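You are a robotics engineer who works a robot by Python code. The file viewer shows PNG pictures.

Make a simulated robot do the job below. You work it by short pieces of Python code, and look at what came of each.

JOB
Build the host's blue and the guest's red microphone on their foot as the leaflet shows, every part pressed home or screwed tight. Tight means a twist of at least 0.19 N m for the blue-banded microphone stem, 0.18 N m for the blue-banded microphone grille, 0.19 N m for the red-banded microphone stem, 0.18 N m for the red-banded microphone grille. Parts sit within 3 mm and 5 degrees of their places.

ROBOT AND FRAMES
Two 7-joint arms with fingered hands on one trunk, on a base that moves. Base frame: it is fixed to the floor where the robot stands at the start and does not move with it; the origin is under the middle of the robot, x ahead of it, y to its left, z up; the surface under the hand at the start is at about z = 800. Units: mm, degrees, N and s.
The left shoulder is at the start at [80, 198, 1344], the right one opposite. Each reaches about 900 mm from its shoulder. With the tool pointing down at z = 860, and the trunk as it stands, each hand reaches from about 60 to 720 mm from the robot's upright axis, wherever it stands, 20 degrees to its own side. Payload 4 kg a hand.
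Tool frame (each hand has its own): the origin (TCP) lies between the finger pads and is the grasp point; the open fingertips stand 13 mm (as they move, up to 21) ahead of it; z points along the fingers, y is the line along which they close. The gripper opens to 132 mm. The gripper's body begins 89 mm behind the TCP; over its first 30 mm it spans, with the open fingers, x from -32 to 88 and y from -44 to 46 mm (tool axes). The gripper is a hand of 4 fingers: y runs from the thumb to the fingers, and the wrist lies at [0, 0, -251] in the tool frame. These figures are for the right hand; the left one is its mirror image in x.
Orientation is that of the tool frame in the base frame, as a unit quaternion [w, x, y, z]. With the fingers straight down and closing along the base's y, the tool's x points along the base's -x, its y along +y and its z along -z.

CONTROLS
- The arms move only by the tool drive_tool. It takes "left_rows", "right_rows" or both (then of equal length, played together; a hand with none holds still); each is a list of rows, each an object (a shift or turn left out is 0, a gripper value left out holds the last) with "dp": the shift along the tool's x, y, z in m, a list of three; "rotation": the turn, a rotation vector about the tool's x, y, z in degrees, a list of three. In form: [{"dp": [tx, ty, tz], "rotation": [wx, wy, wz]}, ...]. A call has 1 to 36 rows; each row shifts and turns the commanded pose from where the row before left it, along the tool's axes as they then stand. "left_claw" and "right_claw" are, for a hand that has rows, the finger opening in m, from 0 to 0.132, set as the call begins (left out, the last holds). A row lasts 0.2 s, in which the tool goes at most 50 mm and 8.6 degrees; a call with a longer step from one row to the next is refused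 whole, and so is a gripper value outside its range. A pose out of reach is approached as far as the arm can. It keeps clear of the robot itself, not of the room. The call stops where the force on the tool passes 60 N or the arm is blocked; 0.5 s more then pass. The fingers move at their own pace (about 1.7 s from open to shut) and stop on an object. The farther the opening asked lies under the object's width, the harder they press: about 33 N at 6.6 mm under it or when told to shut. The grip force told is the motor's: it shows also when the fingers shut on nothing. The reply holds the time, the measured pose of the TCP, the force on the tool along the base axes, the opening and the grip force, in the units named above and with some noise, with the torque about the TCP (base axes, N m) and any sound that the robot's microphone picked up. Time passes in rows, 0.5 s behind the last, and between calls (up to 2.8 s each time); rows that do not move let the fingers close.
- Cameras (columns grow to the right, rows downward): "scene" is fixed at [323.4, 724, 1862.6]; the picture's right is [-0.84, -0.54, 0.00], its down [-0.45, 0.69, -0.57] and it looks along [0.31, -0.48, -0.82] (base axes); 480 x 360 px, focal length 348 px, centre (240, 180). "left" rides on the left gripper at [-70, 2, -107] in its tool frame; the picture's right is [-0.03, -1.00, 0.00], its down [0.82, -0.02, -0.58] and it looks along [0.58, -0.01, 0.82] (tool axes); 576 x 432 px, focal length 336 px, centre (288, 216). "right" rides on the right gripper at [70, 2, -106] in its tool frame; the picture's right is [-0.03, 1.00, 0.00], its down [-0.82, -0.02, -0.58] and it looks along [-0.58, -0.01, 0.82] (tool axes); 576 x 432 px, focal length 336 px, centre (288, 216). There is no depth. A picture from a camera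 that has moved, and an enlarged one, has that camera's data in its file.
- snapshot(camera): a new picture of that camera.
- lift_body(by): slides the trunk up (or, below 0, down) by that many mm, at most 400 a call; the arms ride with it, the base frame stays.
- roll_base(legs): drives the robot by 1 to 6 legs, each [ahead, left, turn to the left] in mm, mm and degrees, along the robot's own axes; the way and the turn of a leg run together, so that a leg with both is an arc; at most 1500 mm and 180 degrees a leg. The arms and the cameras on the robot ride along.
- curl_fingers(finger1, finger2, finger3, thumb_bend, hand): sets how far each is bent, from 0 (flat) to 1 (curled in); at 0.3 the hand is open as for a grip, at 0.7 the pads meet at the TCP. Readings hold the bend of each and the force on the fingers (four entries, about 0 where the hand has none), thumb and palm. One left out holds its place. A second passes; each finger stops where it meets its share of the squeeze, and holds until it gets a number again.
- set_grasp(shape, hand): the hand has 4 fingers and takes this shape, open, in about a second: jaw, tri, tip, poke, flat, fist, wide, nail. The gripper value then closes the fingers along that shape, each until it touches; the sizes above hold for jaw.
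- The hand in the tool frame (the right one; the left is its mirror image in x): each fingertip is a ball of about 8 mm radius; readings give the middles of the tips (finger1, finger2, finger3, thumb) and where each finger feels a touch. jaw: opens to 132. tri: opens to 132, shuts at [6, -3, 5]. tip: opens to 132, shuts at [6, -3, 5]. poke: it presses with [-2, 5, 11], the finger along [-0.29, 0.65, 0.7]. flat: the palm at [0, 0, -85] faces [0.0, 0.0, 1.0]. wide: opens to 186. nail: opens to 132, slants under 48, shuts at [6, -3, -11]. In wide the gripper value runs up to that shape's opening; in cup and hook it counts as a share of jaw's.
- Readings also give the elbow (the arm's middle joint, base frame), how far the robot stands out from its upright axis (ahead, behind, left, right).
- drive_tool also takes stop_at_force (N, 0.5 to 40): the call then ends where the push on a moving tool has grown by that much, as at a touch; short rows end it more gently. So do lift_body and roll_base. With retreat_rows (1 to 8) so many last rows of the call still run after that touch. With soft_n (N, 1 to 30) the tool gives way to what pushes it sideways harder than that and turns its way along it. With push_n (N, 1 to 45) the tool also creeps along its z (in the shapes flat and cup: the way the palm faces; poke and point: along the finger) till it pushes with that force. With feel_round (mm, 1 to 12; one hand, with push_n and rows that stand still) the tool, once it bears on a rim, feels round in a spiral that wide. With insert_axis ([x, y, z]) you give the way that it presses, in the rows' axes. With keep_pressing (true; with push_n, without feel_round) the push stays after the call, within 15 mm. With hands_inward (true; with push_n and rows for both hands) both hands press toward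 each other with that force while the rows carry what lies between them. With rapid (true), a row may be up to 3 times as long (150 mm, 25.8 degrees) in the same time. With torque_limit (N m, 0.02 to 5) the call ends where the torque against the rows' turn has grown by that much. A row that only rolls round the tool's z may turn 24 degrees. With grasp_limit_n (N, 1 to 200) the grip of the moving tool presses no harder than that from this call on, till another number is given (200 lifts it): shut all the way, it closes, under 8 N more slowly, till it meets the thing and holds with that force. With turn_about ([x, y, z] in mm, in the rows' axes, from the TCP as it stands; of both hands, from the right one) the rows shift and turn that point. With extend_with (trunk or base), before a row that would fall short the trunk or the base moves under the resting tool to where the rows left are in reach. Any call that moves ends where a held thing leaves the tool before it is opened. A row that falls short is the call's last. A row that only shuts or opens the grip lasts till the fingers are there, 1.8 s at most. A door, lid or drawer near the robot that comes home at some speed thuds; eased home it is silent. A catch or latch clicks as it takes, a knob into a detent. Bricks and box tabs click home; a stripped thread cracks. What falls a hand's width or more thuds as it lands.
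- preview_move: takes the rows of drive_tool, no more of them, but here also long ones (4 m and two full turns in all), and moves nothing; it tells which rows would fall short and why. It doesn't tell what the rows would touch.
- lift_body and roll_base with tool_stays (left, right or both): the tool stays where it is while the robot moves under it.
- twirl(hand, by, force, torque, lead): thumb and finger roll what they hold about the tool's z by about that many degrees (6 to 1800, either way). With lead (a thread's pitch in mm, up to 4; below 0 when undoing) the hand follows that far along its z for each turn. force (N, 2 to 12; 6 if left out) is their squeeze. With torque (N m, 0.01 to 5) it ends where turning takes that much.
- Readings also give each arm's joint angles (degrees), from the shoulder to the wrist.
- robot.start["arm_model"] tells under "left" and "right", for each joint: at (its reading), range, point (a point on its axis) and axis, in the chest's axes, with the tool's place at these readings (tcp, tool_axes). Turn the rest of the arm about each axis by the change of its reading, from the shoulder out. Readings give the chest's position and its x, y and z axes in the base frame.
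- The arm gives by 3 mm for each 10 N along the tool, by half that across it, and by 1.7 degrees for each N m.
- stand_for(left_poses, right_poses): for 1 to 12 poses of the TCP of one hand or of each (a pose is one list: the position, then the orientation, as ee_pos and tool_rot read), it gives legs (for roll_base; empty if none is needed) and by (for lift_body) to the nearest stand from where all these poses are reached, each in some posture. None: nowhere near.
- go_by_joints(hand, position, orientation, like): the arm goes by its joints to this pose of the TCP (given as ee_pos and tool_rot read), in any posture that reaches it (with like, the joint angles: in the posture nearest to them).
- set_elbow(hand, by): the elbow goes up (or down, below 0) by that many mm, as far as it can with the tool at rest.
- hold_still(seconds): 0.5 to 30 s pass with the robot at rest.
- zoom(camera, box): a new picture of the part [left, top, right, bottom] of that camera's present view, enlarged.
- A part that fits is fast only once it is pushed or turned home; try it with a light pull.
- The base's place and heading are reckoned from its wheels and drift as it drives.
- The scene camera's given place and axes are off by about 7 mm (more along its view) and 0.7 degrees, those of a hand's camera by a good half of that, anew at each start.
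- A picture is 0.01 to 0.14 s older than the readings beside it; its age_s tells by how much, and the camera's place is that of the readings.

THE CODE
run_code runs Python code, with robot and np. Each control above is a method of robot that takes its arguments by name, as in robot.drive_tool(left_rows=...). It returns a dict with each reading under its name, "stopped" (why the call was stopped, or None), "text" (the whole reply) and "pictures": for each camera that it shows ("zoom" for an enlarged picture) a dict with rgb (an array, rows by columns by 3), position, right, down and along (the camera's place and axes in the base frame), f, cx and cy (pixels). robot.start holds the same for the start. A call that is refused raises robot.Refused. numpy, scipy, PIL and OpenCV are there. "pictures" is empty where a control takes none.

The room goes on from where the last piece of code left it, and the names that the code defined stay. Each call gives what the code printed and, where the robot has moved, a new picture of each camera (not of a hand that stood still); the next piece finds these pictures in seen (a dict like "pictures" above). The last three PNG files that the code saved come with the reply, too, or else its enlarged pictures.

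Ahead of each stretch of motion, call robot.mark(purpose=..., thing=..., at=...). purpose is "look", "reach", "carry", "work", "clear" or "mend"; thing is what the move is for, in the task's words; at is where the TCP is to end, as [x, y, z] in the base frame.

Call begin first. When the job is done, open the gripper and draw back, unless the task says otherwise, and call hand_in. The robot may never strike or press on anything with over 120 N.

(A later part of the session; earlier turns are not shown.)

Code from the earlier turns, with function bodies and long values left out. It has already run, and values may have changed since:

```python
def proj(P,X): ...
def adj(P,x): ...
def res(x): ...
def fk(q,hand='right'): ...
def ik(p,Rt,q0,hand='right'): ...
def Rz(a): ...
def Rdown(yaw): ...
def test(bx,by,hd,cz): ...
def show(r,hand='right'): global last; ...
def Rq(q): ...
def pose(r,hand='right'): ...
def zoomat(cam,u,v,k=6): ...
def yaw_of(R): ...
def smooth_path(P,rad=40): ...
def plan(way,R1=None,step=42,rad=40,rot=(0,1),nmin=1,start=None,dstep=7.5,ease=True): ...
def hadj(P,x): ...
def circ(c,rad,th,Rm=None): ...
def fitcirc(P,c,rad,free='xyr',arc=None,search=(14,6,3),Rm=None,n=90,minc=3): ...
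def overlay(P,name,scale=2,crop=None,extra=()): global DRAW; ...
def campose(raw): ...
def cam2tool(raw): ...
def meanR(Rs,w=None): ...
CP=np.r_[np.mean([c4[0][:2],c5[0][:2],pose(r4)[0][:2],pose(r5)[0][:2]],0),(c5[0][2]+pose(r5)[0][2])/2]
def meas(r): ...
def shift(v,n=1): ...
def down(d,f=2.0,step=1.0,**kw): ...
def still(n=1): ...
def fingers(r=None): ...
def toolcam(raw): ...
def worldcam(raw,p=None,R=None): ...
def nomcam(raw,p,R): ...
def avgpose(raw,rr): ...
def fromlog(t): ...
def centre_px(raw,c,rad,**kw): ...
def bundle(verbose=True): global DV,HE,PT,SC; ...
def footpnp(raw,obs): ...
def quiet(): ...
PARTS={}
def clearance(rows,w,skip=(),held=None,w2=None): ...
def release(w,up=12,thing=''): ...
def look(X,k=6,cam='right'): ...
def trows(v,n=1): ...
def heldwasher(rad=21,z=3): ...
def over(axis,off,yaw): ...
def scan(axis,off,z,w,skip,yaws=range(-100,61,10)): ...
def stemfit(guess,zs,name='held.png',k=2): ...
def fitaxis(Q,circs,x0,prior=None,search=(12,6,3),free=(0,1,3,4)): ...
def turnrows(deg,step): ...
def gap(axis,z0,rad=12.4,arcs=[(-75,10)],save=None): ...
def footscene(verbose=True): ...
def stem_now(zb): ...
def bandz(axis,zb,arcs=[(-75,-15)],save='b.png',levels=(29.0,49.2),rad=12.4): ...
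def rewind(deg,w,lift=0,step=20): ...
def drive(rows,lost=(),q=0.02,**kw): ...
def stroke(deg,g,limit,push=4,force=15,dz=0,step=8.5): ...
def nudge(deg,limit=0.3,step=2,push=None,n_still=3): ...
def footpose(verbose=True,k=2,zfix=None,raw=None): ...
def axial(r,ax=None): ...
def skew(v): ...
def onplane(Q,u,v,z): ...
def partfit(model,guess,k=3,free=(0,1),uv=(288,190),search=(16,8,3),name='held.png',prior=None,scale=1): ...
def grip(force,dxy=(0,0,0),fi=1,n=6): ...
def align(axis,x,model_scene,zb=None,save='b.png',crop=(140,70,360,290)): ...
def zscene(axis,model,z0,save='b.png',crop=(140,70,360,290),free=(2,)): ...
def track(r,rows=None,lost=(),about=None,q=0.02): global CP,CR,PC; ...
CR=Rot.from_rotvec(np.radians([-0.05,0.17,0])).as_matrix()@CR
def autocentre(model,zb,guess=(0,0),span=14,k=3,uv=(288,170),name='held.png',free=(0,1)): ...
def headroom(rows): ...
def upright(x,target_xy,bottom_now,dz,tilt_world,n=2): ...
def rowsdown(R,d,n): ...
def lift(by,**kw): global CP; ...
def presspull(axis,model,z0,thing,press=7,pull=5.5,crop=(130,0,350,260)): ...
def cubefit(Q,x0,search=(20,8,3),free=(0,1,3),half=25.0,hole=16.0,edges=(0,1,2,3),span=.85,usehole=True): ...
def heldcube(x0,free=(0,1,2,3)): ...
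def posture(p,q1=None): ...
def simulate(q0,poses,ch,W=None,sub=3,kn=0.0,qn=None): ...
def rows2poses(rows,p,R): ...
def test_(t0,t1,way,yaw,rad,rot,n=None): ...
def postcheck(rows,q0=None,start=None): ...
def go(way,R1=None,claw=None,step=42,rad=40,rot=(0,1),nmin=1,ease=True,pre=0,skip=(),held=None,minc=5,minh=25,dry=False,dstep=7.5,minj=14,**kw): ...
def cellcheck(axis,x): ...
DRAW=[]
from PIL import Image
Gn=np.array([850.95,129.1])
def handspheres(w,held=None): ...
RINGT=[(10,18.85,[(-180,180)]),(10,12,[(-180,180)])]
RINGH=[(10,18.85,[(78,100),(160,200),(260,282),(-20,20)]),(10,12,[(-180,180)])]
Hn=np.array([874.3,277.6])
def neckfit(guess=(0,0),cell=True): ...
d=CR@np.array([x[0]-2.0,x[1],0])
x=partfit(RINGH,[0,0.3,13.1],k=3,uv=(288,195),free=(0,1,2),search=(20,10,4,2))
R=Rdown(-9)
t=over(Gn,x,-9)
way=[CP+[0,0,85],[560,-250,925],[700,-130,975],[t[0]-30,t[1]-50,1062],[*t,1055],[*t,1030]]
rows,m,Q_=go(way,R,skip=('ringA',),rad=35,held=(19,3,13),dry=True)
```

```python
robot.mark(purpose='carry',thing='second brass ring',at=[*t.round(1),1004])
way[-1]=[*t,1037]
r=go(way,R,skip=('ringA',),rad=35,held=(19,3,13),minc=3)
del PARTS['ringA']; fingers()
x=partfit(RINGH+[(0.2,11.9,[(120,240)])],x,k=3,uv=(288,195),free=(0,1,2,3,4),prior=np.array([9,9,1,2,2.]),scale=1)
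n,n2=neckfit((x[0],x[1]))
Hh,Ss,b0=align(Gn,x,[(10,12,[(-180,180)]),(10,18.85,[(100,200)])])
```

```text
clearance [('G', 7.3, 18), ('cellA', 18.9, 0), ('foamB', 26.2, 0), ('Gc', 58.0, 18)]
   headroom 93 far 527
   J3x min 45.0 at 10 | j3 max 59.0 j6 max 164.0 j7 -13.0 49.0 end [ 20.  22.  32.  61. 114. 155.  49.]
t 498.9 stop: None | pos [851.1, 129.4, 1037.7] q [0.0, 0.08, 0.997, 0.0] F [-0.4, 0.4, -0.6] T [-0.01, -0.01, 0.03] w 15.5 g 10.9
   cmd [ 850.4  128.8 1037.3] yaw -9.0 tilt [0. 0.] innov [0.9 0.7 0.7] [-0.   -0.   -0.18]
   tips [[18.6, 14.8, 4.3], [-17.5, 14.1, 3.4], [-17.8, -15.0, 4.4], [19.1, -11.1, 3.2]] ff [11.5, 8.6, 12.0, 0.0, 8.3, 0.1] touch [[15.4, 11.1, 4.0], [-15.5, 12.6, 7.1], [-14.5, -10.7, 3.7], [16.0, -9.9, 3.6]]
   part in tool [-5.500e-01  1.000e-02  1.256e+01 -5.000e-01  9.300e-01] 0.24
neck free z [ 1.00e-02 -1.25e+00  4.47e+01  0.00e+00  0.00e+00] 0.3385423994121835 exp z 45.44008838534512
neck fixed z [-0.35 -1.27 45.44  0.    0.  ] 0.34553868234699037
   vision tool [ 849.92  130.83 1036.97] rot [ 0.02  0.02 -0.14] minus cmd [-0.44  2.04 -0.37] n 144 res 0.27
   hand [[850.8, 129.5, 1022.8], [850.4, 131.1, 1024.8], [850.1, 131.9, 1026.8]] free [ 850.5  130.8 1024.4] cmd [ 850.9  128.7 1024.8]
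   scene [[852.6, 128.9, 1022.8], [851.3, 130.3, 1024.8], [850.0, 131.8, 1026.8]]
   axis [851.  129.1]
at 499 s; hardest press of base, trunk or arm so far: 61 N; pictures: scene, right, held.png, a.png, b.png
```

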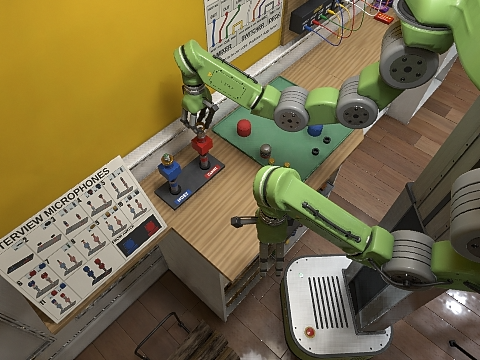

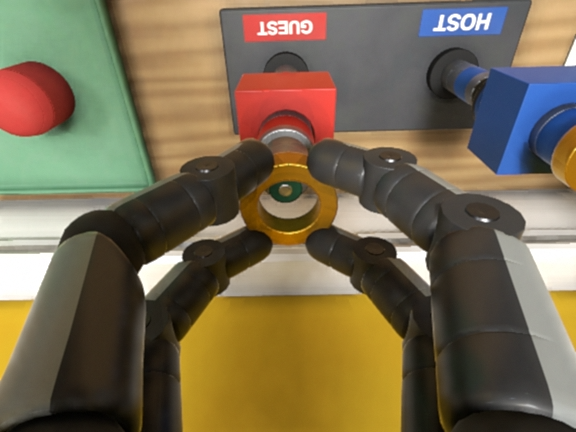

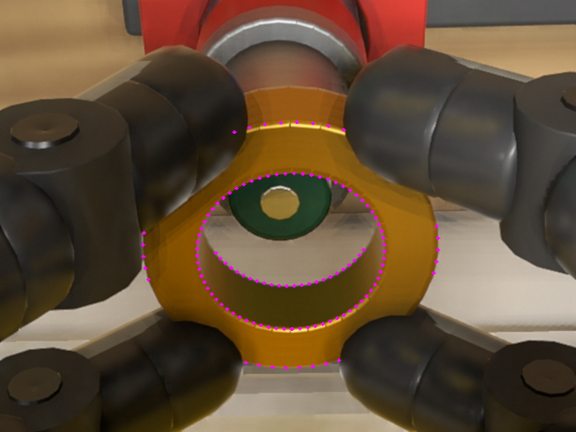

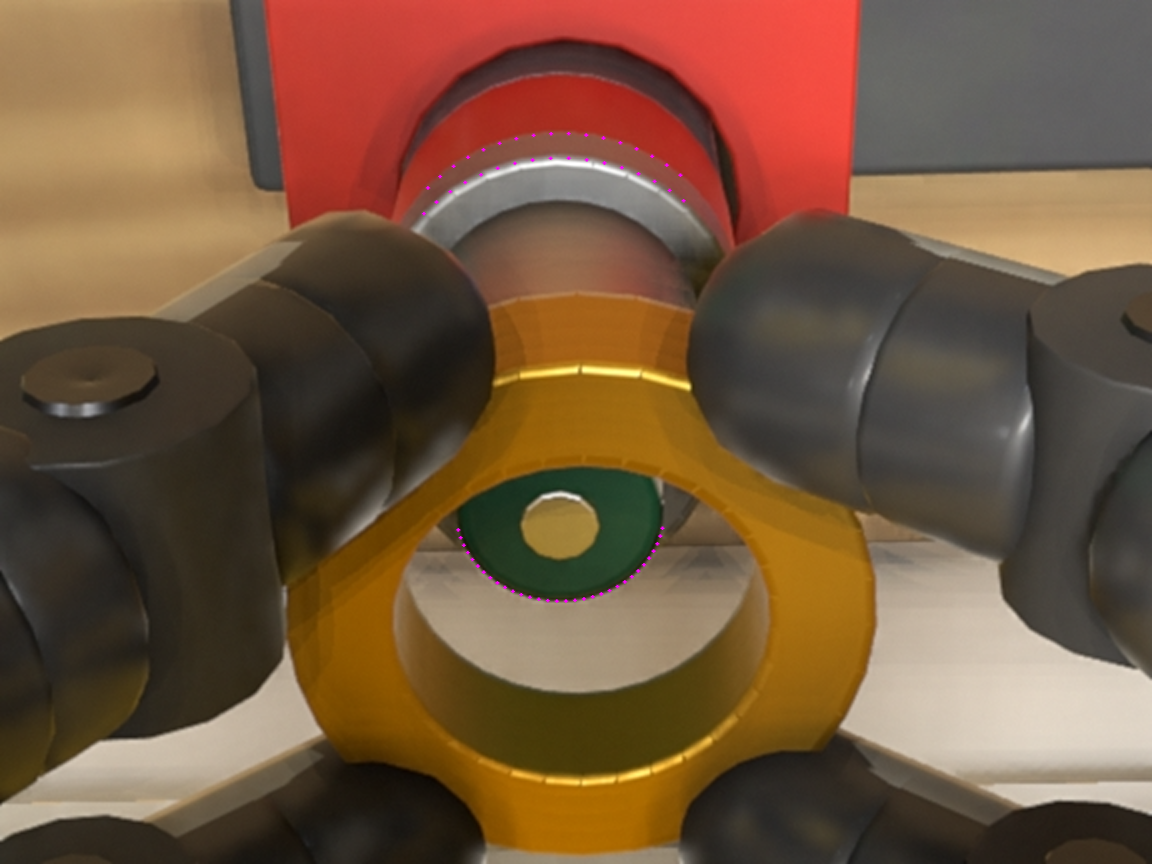

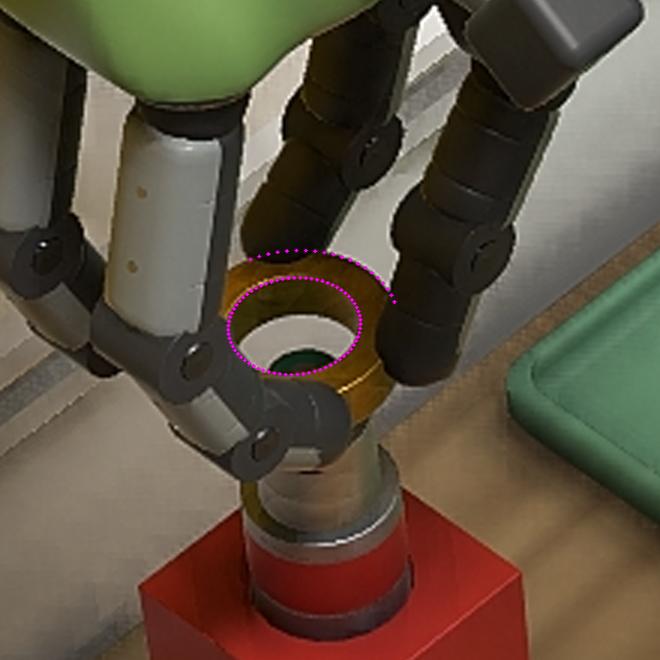

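```python
r=drive(trows([0.5,-0.8,7],1)+shift([0,0,-4],1))
def ringrel():
    global x
    x=partfit(RINGH+[(0.2,11.9,[(120,240)])],x,k=3,uv=(288,195),free=(0,1,2,3,4),prior=np.array([9,9,1,2,2.]),scale=1,search=(8,4,2))
    Q=DRAW[-1][0]
    n,e=fitaxis(Q,[(0,15,[(-25,25)]),(28.3,7.25,[(0,360)])],[x[0],x[1],CP[2]-991.7,0,0,-1],search=(12,6,3),free=(0,1,2)); print(n.round(2),e); overlay(Q,'held.png',2); return n
n=ringrel()
```

```text
t 500.5 stop: None | pos [850.2, 128.5, 1026.1] q [0.001, 0.08, 0.997, 0.001] F [-0.6, -0.2, -0.2] T [0.01, 0.04, 0.02] w 15.3 g 10.8
   cmd [ 849.8  128.1 1026.3] yaw -9.0 tilt [0. 0.] innov [ 0.5  0.4 -0.2] [ 0.1  -0.12 -0.17]
   part in tool [-0.66 -0.12 12.92 -0.69  1.33] 0.21
[-2.27  0.27 35.79  0.    0.  ] 0.2146571795682192
at 501 s; hardest press of base, trunk or arm so far: 61 N; pictures: scene, right, held.png
```

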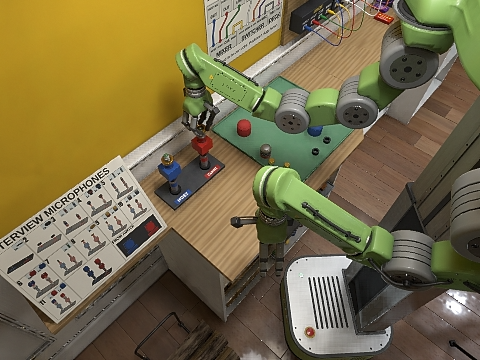

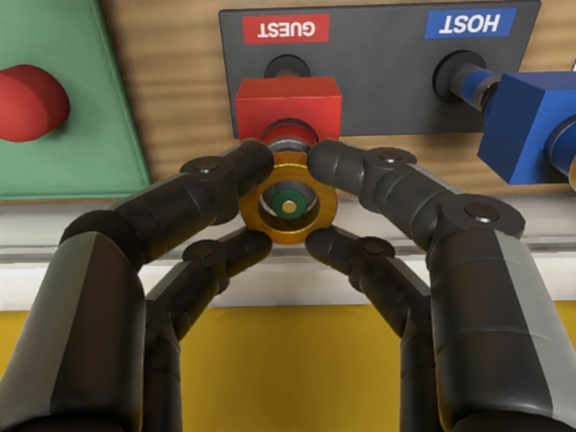

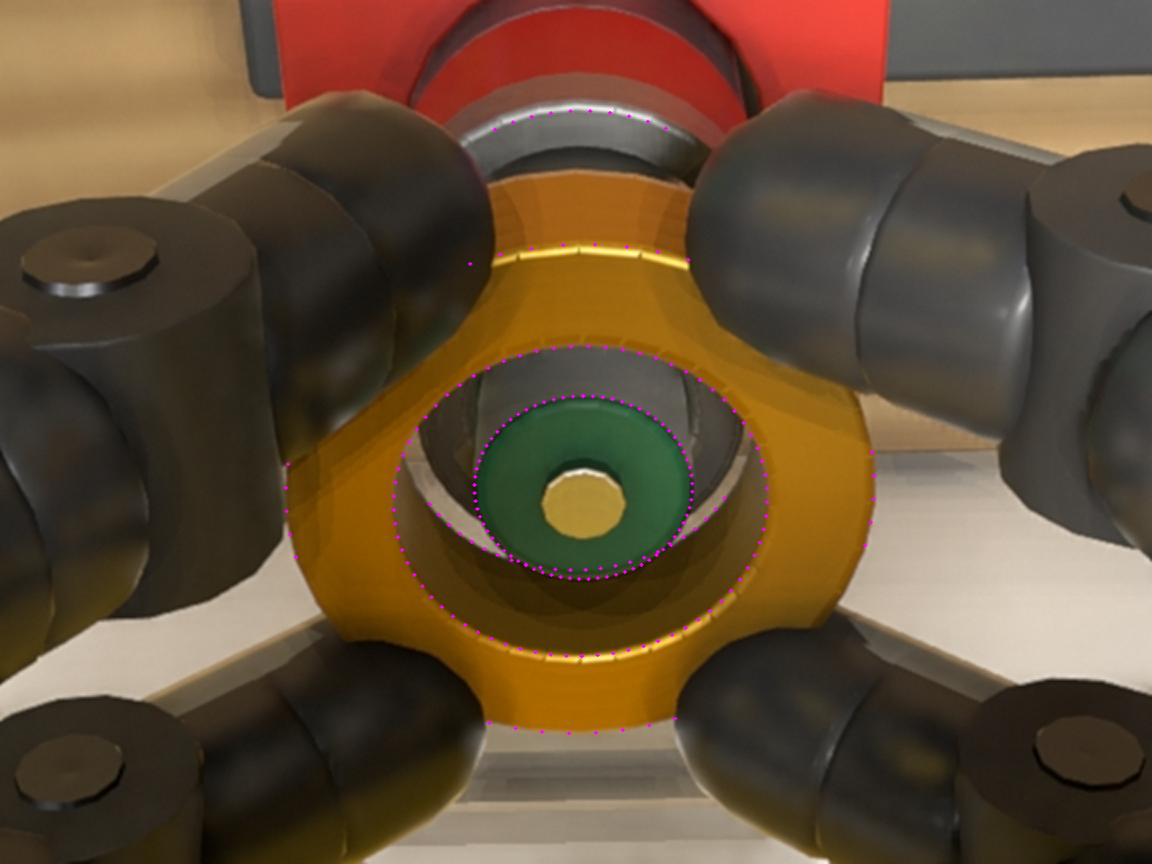

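```python
r=drive(trows([-1.0,0.2,1.0],1)+shift([0,0,-5],4)+shift([0,0,-11],4)+shift([0,0,-7],5),lost='z',stop_at_force=4)
fingers()
P=look([*Gn,1005],6,'scene'); overlay(P,'b.png',2)
```

```text
t 503.8 stop: None | pos [850.9, 127.9, 1003.6] q [0.001, 0.081, 0.997, 0.001] F [-0.1, 0.1, 1.6] T [0.04, -0.02, 0.01] w 15.4 g 10.7
   cmd [ 850.8  128.1 1003.6] yaw -9.0 tilt [0.01 0.01] innov [ 0.1 -0.2  1.3] [ 0.1  -0.12 -0.28]
   tips [[17.8, 13.9, 3.4], [-18.1, 14.9, 3.5], [-17.8, -15.0, 4.4], [17.7, -13.1, 3.6]] ff [12.0, 10.3, 13.5, 0.0, 11.1, 0.0] touch [[15.0, 10.2, 4.3], [-14.8, 11.6, 6.6], [-15.2, -11.1, 3.8], [15.2, -10.3, 5.1]]
at 504 s; hardest press of base, trunk or arm so far: 61 N; pictures: scene, right, b.png
```

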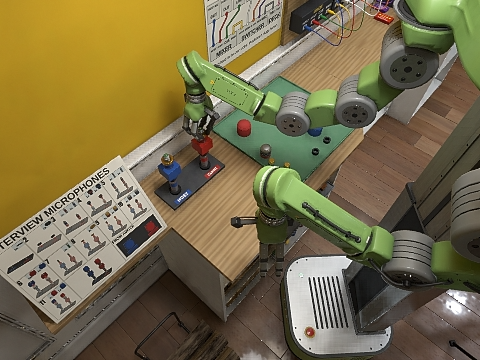

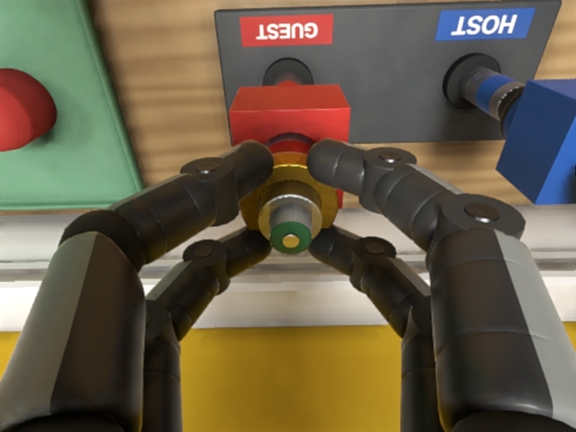

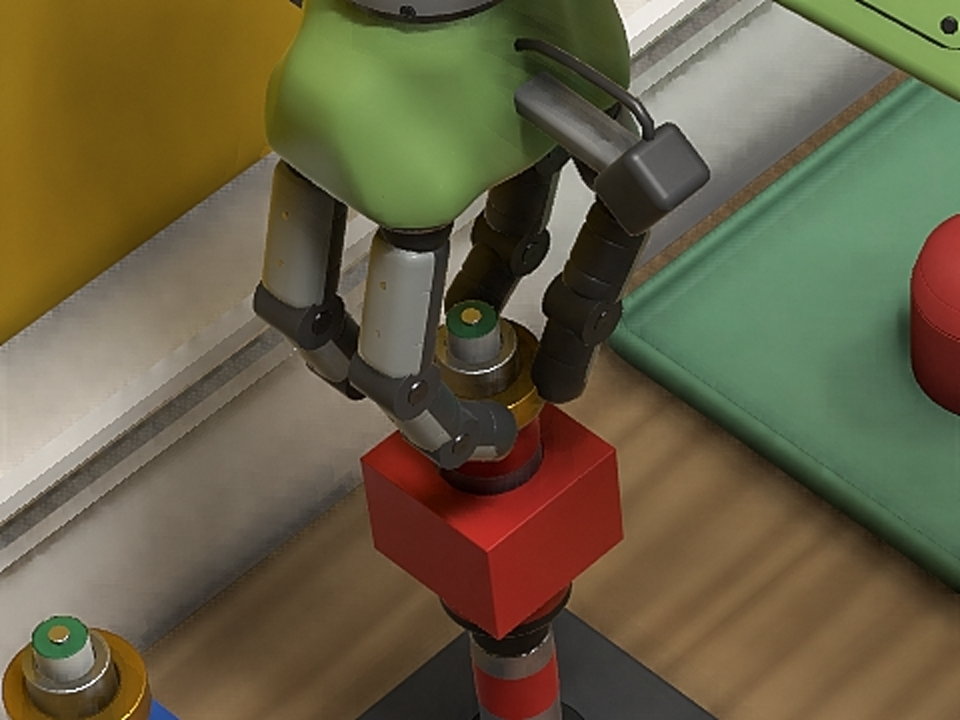

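```python
robot.mark(purpose='clear',thing='second brass ring',at=(CP+[0,0,40]).round(1).tolist())
r=drive(still(2),right_claw=0.038)
print(zscene(Gn,[(10,18.85,[(-30,100)]),(0.2,18.85,[(-30,70)])],991.0,crop=(160,100,340,270)))
print(zscene(Hn,[(10,18.85,[(-100,100)]),(0.2,18.85,[(-70,70)])],991.0,save=None))
for k in('capB','capR'):
    print(k); scan(PARTS[k][:2],(-18.2,0),828.5,36,(k,),range(-90,181,15))
P=look([620,-30,820],6,'scene'); overlay(P,'a.png',2,extra=[proj(P,np.array([*PARTS[k][:2],831.7])) for k in('capB','capR')])
```

```text
t 505.2 stop: None | pos [850.3, 128.1, 1002.7] q [-0.001, 0.08, 0.997, 0.0] F [-0.5, 0.2, -0.6] T [-0.04, 0.0, 0.0] w 39.1 g 0.0
   cmd [ 850.8  128.1 1003.5] yaw -9.0 tilt [0.01 0.01] innov [-0.5  0.  -0.9] [ 0.    0.13 -0.16]
(array([850.95, 129.1 , 991.28,   0.  ,   0.  ]), 0.4)
(array([874.3 , 277.6 , 989.53,   0.  ,   0.  ]), 0.32)
capB
[(-90, -4, 'grilleR'), (-75, 1, 'capR'), (-60, 5, 'capR'), (-45, -4, 'capR'), (-30, -8, 'capR'), (-15, -4, 'capR'), (0, 5, 'capR'), (15, 3, 'grilleR'), (30, -8, 'grilleR'), (45, -19, 'grilleR'), (60, -23, 'grilleR'), (75, -15, 'grilleR'), (90, -23, 'grilleR'), (105, -28, 'grilleR'), (120, -19, 'grilleR'), (135, -8, 'grilleR'), (150, -1, 'grilleR'), (165, -13, 'grilleR'), (180, -22, 'grilleR')]
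capR
[(-90, 3, 'capB'), (-75, 1, 'capB'), (-60, 5, 'capB'), (-45, 13, 'capB'), (-30, 23, 'capB'), (-15, 32, 'capB'), (0, 40, 'capB'), (15, 45, 'capB'), (30, 38, 'capB'), (45, 30, 'capB'), (60, 21, 'capB'), (75, 11, 'capB'), (90, 4, 'capB'), (105, 1, 'capB'), (120, 5, 'capB'), (135, -4, 'capB'), (150, -8, 'capB'), (165, -4, 'capB'), (180, 5, 'capB')]
at 505 s; hardest press of base, trunk or arm so far: 61 N; pictures: scene, right, b.png, a.png
```

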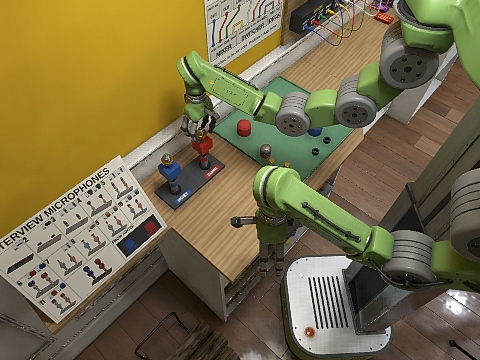

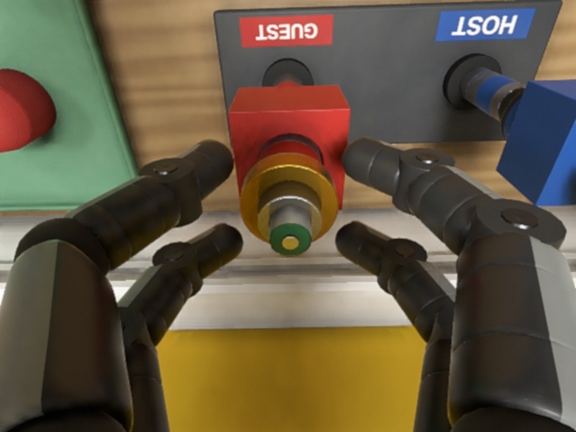

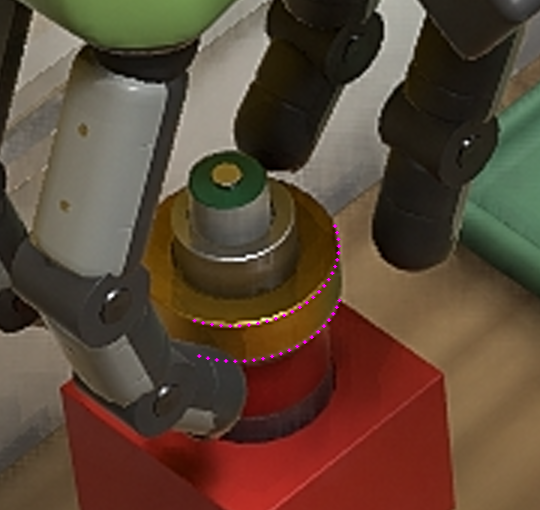

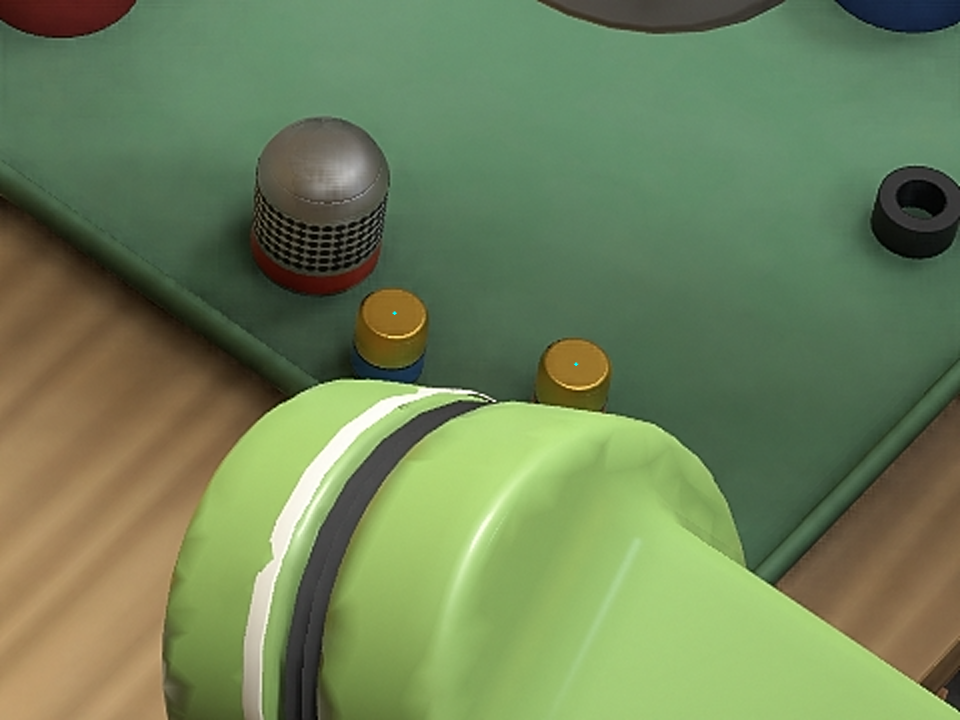

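```python
cR=np.array(PARTS['capR'][:2])
PARTS['H'][2]=PARTS['G'][2]=11.5
PARTS['Hr']=[*Hn,19,1001]; PARTS['Gr']=[*Gn,19,1001]
for yw in(15,45):
    R=Rdown(yw); t=over(cR,(-18.2,0),yw); print(t)
    way=[CP+[0,0,50],[780,90,1040],[680,20,900],[t[0]+15,t[1]+10,868],[*t,858]]
    rows,m,Q_=go(way,R,claw=36,rad=35,dry=True,rot=(0.15,0.9)); print(len(rows),m.round(0))
    rows2=plan([[*t,828.5]],R,start=(np.r_[t,858],R),step=12)+plan([[*t,858],[640,0,885],[720,40,960],[800,90,1062],[850,110,1055]],Rdown(95),start=(np.r_[t,828.5],R),rad=30,rot=(0.15,.95))
    m2,Q2=postcheck(rows2,q0=Q_[-1],start=(np.r_[t,858],R)); print(m2.round(0))
```

```text
[571.85578283 -40.66723049]
   clearance [('Gr', 5.1, 0), ('G', 8.6, 2), ('grilleR', 17.6, 9), ('capR', 17.8, 12)]
   headroom 105 far 533
   J3x min 9.0 at 11 | j3 max 54.0 j6 max 164.0 j7 26.0 53.0 end [ 44. -35.  24. 108. 139. 121.  26.]
13 [99. 99. 99. 99. 99. 99. 99. 99. 30. 19. 11.  9.  9.]
   J3x min 10.0 at 4 | j3 max 64.0 j6 max 158.0 j7 -55.0 30.0 end [ 22.  15.  51.  47. 118. 150. -53.]
[10. 12. 13. 12. 10. 11. 15. 20. 24. 29. 35. 99. 99. 99. 99. 99. 99. 99.
 99.]
[576.56628945 -48.82606729]
   clearance [('Gr', 5.1, 0), ('G', 8.7, 2), ('grilleR', 16.5, 10), ('capR', 17.8, 12)]
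   headroom 105 far 533
   J3x min 6.0 at 11 | j3 max 54.0 j6 max 164.0 j7 -5.0 53.0 end [ 46. -38.  31. 103. 140. 119.  -5.]
13 [99. 99. 99. 99. 99. 99. 99. 32. 23. 13.  7.  6.  6.]
   J3x min 6.0 at 4 | j3 max 64.0 j6 max 157.0 j7 -56.0 -2.0 end [ 22.  15.  51.  47. 118. 150. -53.]
[ 8.  9. 10.  9.  6.  8. 13. 20. 29. 99. 99. 99. 99. 99. 99.]
at 505 s; hardest press of base, trunk or arm so far: 61 N; pictures: scene
```

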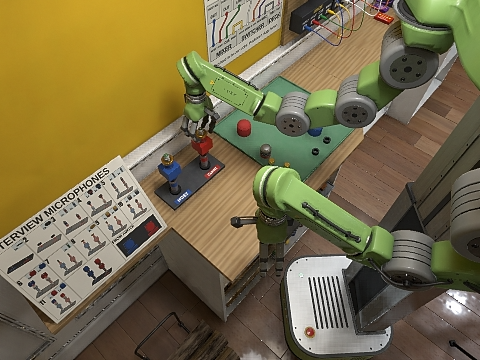

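```python
for off,yws in((18.4,(-45,-15,15,45)),(-18.2,(-60,-40,-20,0,70,150,180))):
    scan(cR,(off,0),828.5,36,('capR',),yws)
    for yw in yws:
        R=Rdown(yw); t=over(cR,(off,0),yw); print(off,yw,t.round(0),end='')
        rows=plan([CP+[0,0,50],[780,90,1040],[690,20,900],[t[0]+15,t[1]+10,868],[*t,858]],R,start=(CP,CR),rad=35,rot=(0.15,0.9))
        m,Q_=postcheck(rows)
```

```text
[(-45, -4, 'capB'), (-15, -4, 'capB'), (15, 14, 'capB'), (45, -6, 'capB')]
18.4 -45 [602. -49.]   J3x min 33.0 at 11 | j3 max 53.0 j6 max 164.0 j7 39.0 84.0 end [ 45. -22.  11. 112. 136. 126.  82.]
18.4 -15 [607. -41.]   J3x min 26.0 at 11 | j3 max 53.0 j6 max 164.0 j7 37.0 56.0 end [ 42. -25.  18. 107. 136. 125.  55.]
18.4 15 [607. -31.]   J3x min 17.0 at 11 | j3 max 54.0 j6 max 164.0 j7 28.0 53.0 end [ 40. -29.  24. 103. 137. 123.  28.]
18.4 45 [602. -23.]   J3x min 6.0 at 11 | j3 max 54.0 j6 max 164.0 j7 1.0 53.0 end [ 38. -33.  31. 100. 139. 121.   1.]
[(-60, 5, 'capB'), (-40, 16, 'capB'), (-20, 29, 'capB'), (0, 40, 'capB'), (70, 14, 'capB'), (150, -8, 'capB'), (180, 5, 'capB')]
-18.2 -60 [580. -20.]   J3x min 24.0 at 11 | j3 max 52.0 j6 max 164.0 j7 40.0 104.0 end [ 38. -24.   7. 118. 136. 125. 104.]
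-18.2 -40 [575. -24.]   J3x min 18.0 at 12 | j3 max 53.0 j6 max 164.0 j7 39.0 84.0 end [ 39. -27.  11. 116. 137. 124.  83.]
-18.2 -20 [572. -30.]   J3x min 14.0 at 12 | j3 max 53.0 j6 max 164.0 j7 38.0 63.0 end [ 41. -30.  15. 114. 138. 122.  63.]
-18.2 0 [571. -36.]   J3x min 11.0 at 12 | j3 max 54.0 j6 max 164.0 j7 35.0 53.0 end [ 42. -33.  20. 111. 138. 121.  42.]
-18.2 70 [583. -53.]   J3x min 3.0 at 14 | j3 max 55.0 j6 max 164.0 j7 -30.0 54.0 end [ 46. -40.  37.  98. 141. 117. -30.]
-18.2 150 [605. -45.]   J3x min -11.0 at 27 | j3 max 59.0 j6 max 163.0 j7 -104.0 55.0 end [  44.  -46.   56.   81.  144.  111. -104.]
-18.2 180 [608. -36.]   J3x min 99.0 at 0 | j3 max 53.0 j6 max 164.0 j7 42.0 172.0 end [ 41.  -9. -12. 124. 134. 128. 172.]
at 505 s; hardest press of base, trunk or arm so far: 61 N; pictures: none, as the robot has not moved
```

```python
yw=-35; R=Rdown(yw); t=over(cR,(-18.2,0),yw)
robot.mark(purpose='reach',thing='red capsule',at=[*t.round(1),828.5])
way=[CP+[0,0,52],[780,100,1040],[680,35,905],[t[0]+15,t[1]+10,870],[*t,858]]
r=go(way,R,claw=38,rad=30,rot=(0.15,0.8),minc=4)
print(r['right_joint angles'], fk(r['right_joint angles'])[2][2])
CAP=[(24,11.5,[(-180,180)]),(0.3,11.5,[(-70,70)])]
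x=autocentre(CAP,CP[2]-806.7,guess=(-18.2,0),span=6,k=4,uv=(288,190)); Image.open('held.png').resize((1152,864),Image.LANCZOS).save('held.png')
```

```text
clearance [('Gr', 5.0, 0), ('G', 10.4, 2), ('capR', 18.3, 12), ('Gc', 27.4, 0)]
   headroom 107 far 533
   J3x min 18.0 at 12 | j3 max 53.0 j6 max 164.0 j7 40.0 79.0 end [ 40. -28.  11. 116. 137. 123.  78.]
t 508.8 stop: None | pos [574.6, -24.6, 859.2] q [0.0, 0.3, 0.954, 0.0] F [0.6, 0.0, -0.1] T [-0.07, -0.03, 0.01] w 39.1 g 0.1
   cmd [574.5 -25.4 858.6] yaw -35.0 tilt [-0.01  0.  ] innov [0.1 0.9 1.2] [0.   0.   0.09]
[39.1, -29.0, 13.8, 114.5, 137.3, 123.2, 78.7] [  15.12911508 -145.60308809 -146.6252194 ]
   part in tool [-20.13  -0.85  51.87   0.     0.  ] 0.3
at 509 s; hardest press of base, trunk or arm so far: 61 N; pictures: scene, right, held.png
```

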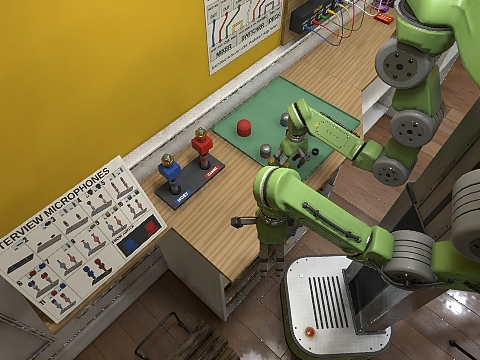

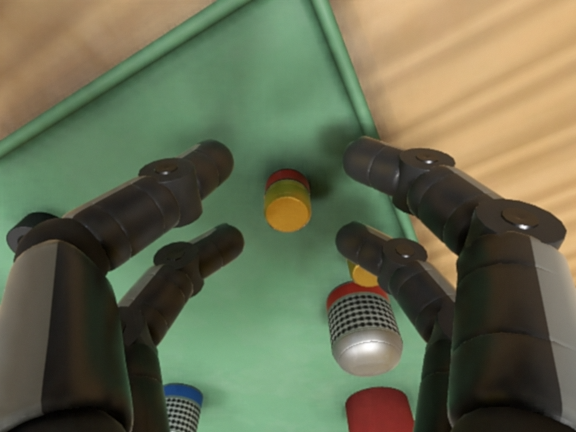

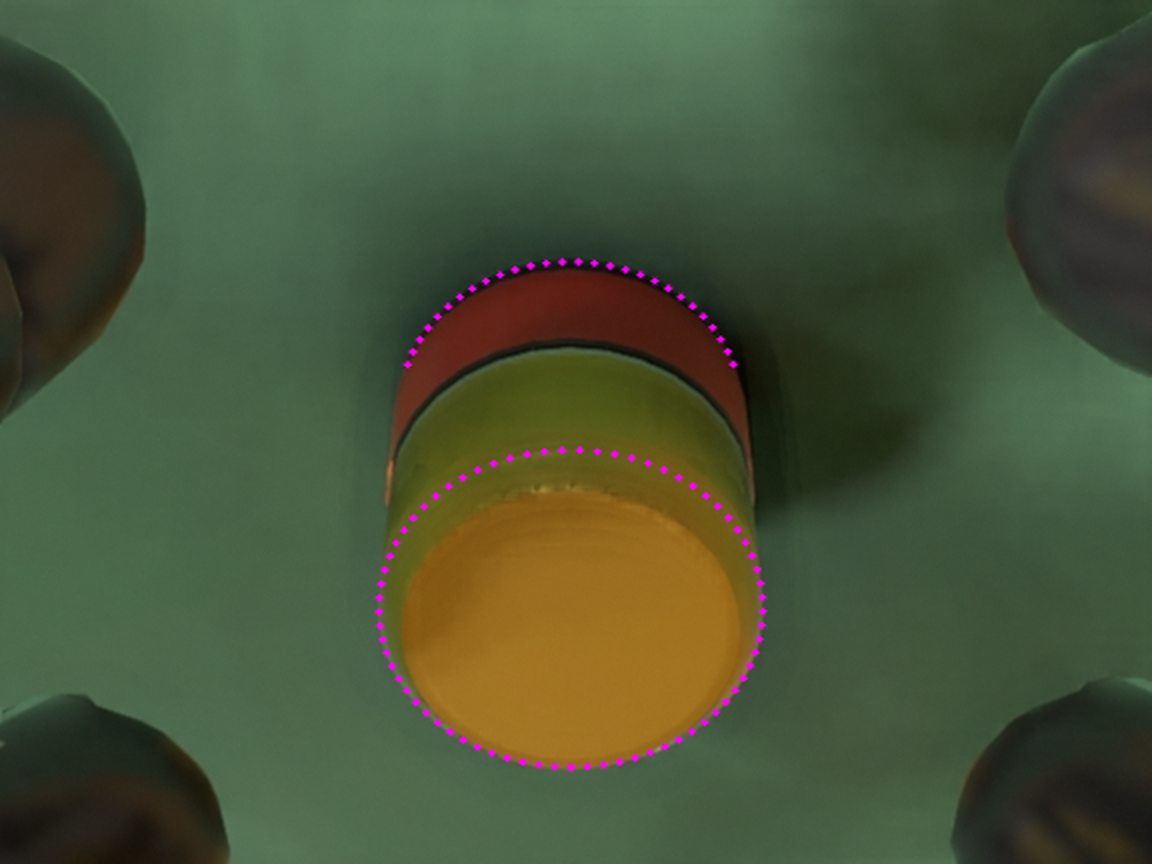

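```python
Q=DRAW[-1][0]
a,e=fitaxis(Q,[(0.3,11.5,[(-75,75)]),(24,11.5,[(90,270)])],[*x[:3],0,0,-1],search=(6,3,2),free=(0,1)); print(a,e)
b,e=fitaxis(Q,[(0,11.5,[(-70,70)])],[a[0],a[1],a[2]-11,0,0,-1],search=(8,4,2),free=(2,)); print('band',a[2]-b[2],e)
c,e=fitaxis(Q,[(0,11.3,[(100,260)])],[a[0],a[1],a[2]-24,0,0,-1],search=(8,4,2),free=(2,)); print('top',a[2]-c[2],e)
hb=a[2]-b[2]; ht=a[2]-c[2]
CAP=[(0.3,11.5,[(-70,70)]),(hb,11.5,[(-70,70)]),(ht,11.3,[(100,260)])]
x=a; d=CR@np.array([x[0]+18.2,x[1]-0.0,0])*0.8
r=go([np.r_[CP[:2]+d[:2],845],np.r_[CP[:2]+d[:2],828.5]],Rdown(yw),step=14,rad=5,skip=('capR',),nmin=3)
x=partfit(CAP,[-18.2,0,CP[2]-806.7],k=4,uv=(288,225),free=(0,1,2),search=(14,6,3))
```

```text
[-20.14984446  -0.83389234  51.87086775   0.           0.        ] 0.26826302827921306
band 11.825962858425612 0.22299462026305766
top 24.295534791814838 0.2663131613068398
   clearance [('capB', 18.2, 2), ('grilleR', 57.2, 2), ('cellB', 79.5, 2), ('foamB', 150.2, 2)]
   headroom 213 far 399
   J3x min 17.0 at 0 | j3 max 13.0 j6 max 121.0 j7 80.0 82.0 end [ 40. -27.  10. 111. 141. 116.  82.]
t 509.9 stop: None | pos [575.5, -26.7, 826.9] q [0.0, 0.3, 0.954, 0.0] F [-0.1, -0.7, 0.1] T [-0.03, 0.01, 0.01] w 39.1 g 0.1
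   cmd [575.4 -26.8 828. ] yaw -35.0 tilt [0. 0.] innov [ 0.1  0.1 -1.6] [ 0.   -0.    0.09]
   part in tool [-17.74   0.6   20.94   0.     0.  ] 0.5
at 510 s; hardest press of base, trunk or arm so far: 61 N; pictures: scene, right, held.png
```

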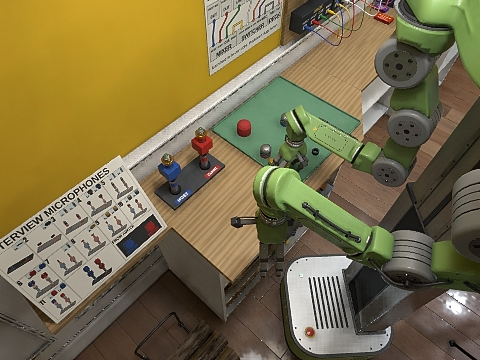

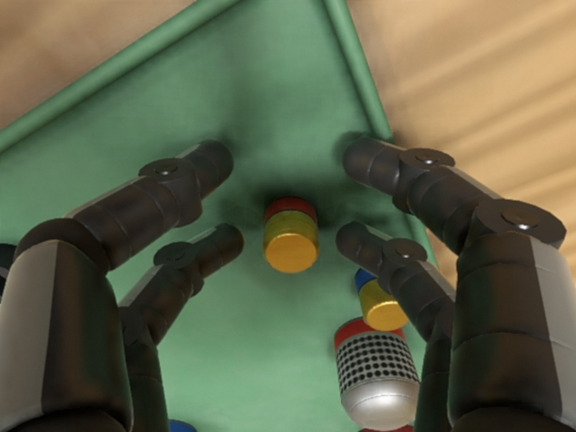

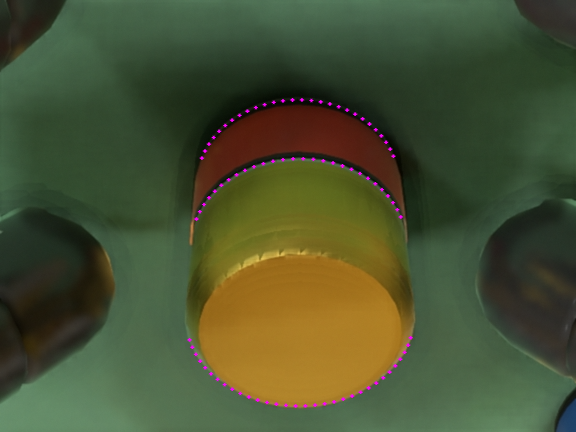

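```python
r=grip(18)
x=partfit(CAP,[x[0],x[1]-0.4,x[2]],k=4,uv=(288,225),free=(0,1,3,4),prior=np.array([9,9,1,2,2.]),search=(8,4,2))
R=Rdown(95); t=over(Gn,x,95)
way=[CP+[0,0,25],[630,35,875],[720,60,960],[t[0]-45,t[1]-10,1066],[*t,1062],[*t,1048]]
rows,m,Q_=go(way,R,skip=('capR',),rad=25,held=(11.5,-4,21,-18),dry=True,rot=(0.22,0.95)); print(len(rows),m.round(0))
```

```text
t 513.2 stop: None | pos [575.0, -26.8, 826.9] q [0.0, 0.3, 0.954, 0.0] F [-0.3, -0.2, 0.6] T [0.02, 0.0, 0.05] w 3.3 g 17.5
   cmd [575.4 -26.8 827.9] yaw -35.0 tilt [0. 0.] innov [-0.4  0.  -1.1] [-0.    0.    0.09]
   tips [[18.3, 6.1, 5.0], [-17.2, 16.1, 3.8], [-17.5, -15.8, 4.3], [20.0, -4.2, 5.5]] ff [0.0, 14.9, 14.9, 0.0, 0.1, 0.0] touch [None, [-17.4, 12.3, 3.9], [-17.6, -11.1, 4.6], None]
   part in tool [-17.95  -0.67  20.94  -2.6    3.6 ] 0.52
   clearance [('G', 5.5, 25), ('capB', 15.6, 4), ('Gr', 26.0, 25), ('grilleR', 47.7, 7)]
   headroom 104 far 522
   J3x min 17.0 at 2 | j3 max 64.0 j6 max 158.0 j7 -52.0 85.0 end [ 22.  15.  52.  45. 122. 146. -50.]
26 [19. 18. 17. 19. 21. 25. 28. 32. 99. 99. 99. 99. 99. 99. 99. 99. 99. 99.
 99. 99. 99. 99. 99. 99. 99. 99.]
at 513 s; hardest press of base, trunk or arm so far: 61 N; pictures: scene, right, held.png
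```

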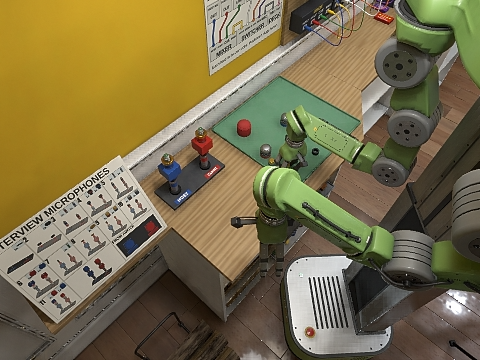

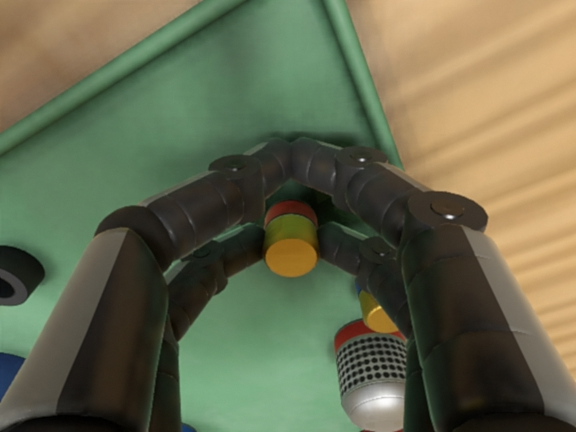

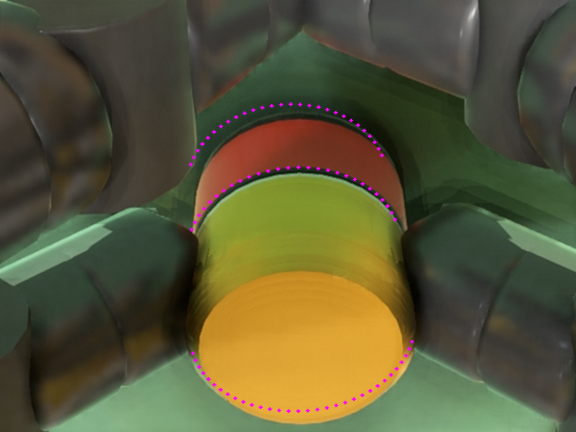

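```python
x=partfit(CAP,[-19.6,0.5,20.9],k=4,uv=(288,225),free=(0,1,2),search=(8,4,2))
x=partfit(CAP,x,k=4,uv=(288,225),free=(0,1,2,3,4),prior=np.array([9,9,1,2,2.]),search=(6,3,2),scale=2)
```

```text
part in tool [-18.53   0.69  19.37   0.     0.  ] 0.4
   part in tool [-19.51   0.73  19.39   3.22  -0.17] 0.26
at 513 s; hardest press of base, trunk or arm so far: 61 N; pictures: held.png
```

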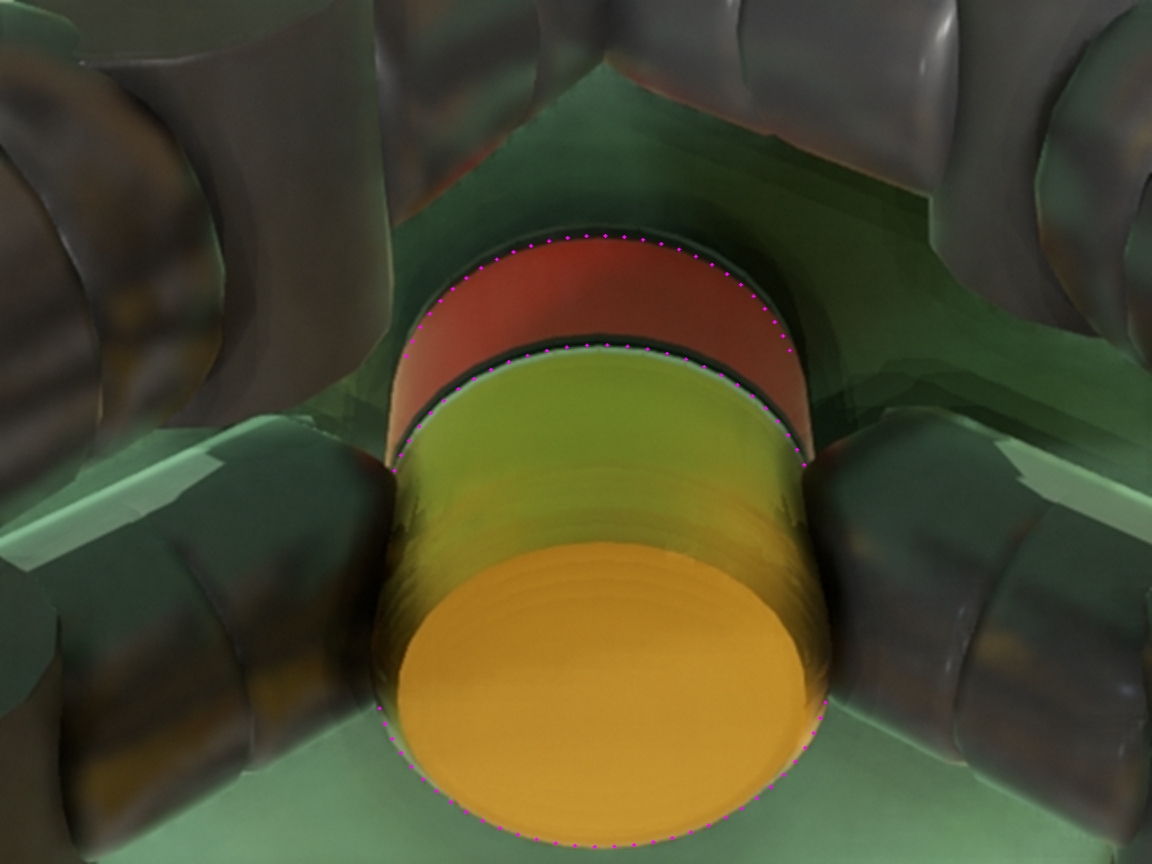

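```python
Qpre=[d[0] for d in DRAW if d[0]['rgb'].shape[0]==432][-4]
R=Rdown(95); t=over(Gn,(-18.5,0.7),95)
robot.mark(purpose='carry',thing='red capsule',at=[*t.round(1),1031])
way=[CP+[0,0,25],[630,35,875],[720,60,960],[t[0]-45,t[1]-10,1066],[*t,1062],[*t,1047]]
r=go(way,R,skip=('capR',),rad=25,held=(11.5,-4,20,-18),rot=(0.22,0.95),minc=3)
del PARTS['capR']; fingers()
b,e=fitaxis(Qpre,[(0,11.5,[(-70,70)])],[-17.74,0.6,20.94-1.3,0,0,-1],search=(2.5,2),free=(2,)); print('red bottom',20.94-b[2],e)
CAP=[(1.2,11.5,[(-70,70)]),(hb,11.5,[(-70,70)]),(ht,11.3,[(100,260)])]
x=partfit(CAP,[-18.5,0.7,19.6],k=4,uv=(288,215),free=(0,1,2,3,4),prior=np.array([9,9,1,2,2.]),search=(8,4,2),scale=2)
P=look([*Gn,1025],6,'scene'); overlay(P,'b.png',6,crop=(170,100,310,250))
```

```text
clearance [('G', 5.5, 25), ('capB', 16.3, 4), ('Gr', 26.0, 25), ('grilleR', 47.8, 7)]
   headroom 105 far 524
   J3x min 17.0 at 2 | j3 max 64.0 j6 max 158.0 j7 -52.0 85.0 end [ 22.  15.  51.  45. 122. 146. -49.]
t 519.5 stop: None | pos [853.0, 109.9, 1045.3] q [-0.001, 0.736, -0.677, -0.001] F [1.2, 0.1, 0.2] T [0.01, 0.04, 0.0] w 3.3 g 17.9
   cmd [ 853.3  110.6 1046.6] yaw 95.0 tilt [-0.01  0.01] innov [-0.3 -0.8 -1.7] [ 0.16  0.01 -0.22]
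   tips [[18.3, 6.1, 5.0], [-17.2, 16.1, 3.8], [-17.5, -15.8, 4.3], [20.0, -4.2, 5.5]] ff [0.0, 14.9, 15.0, 0.0, 0.0, 0.0] touch [None, [-17.7, 11.8, 4.2], [-17.6, -10.8, 3.9], None]
red bottom 1.305029395178206 0.24410293883445566
   part in tool [-17.84   0.74  19.58  -2.51  -0.3 ] 0.21
at 520 s; hardest press of base, trunk or arm so far: 61 N; pictures: scene, right, held.png, b.png
```

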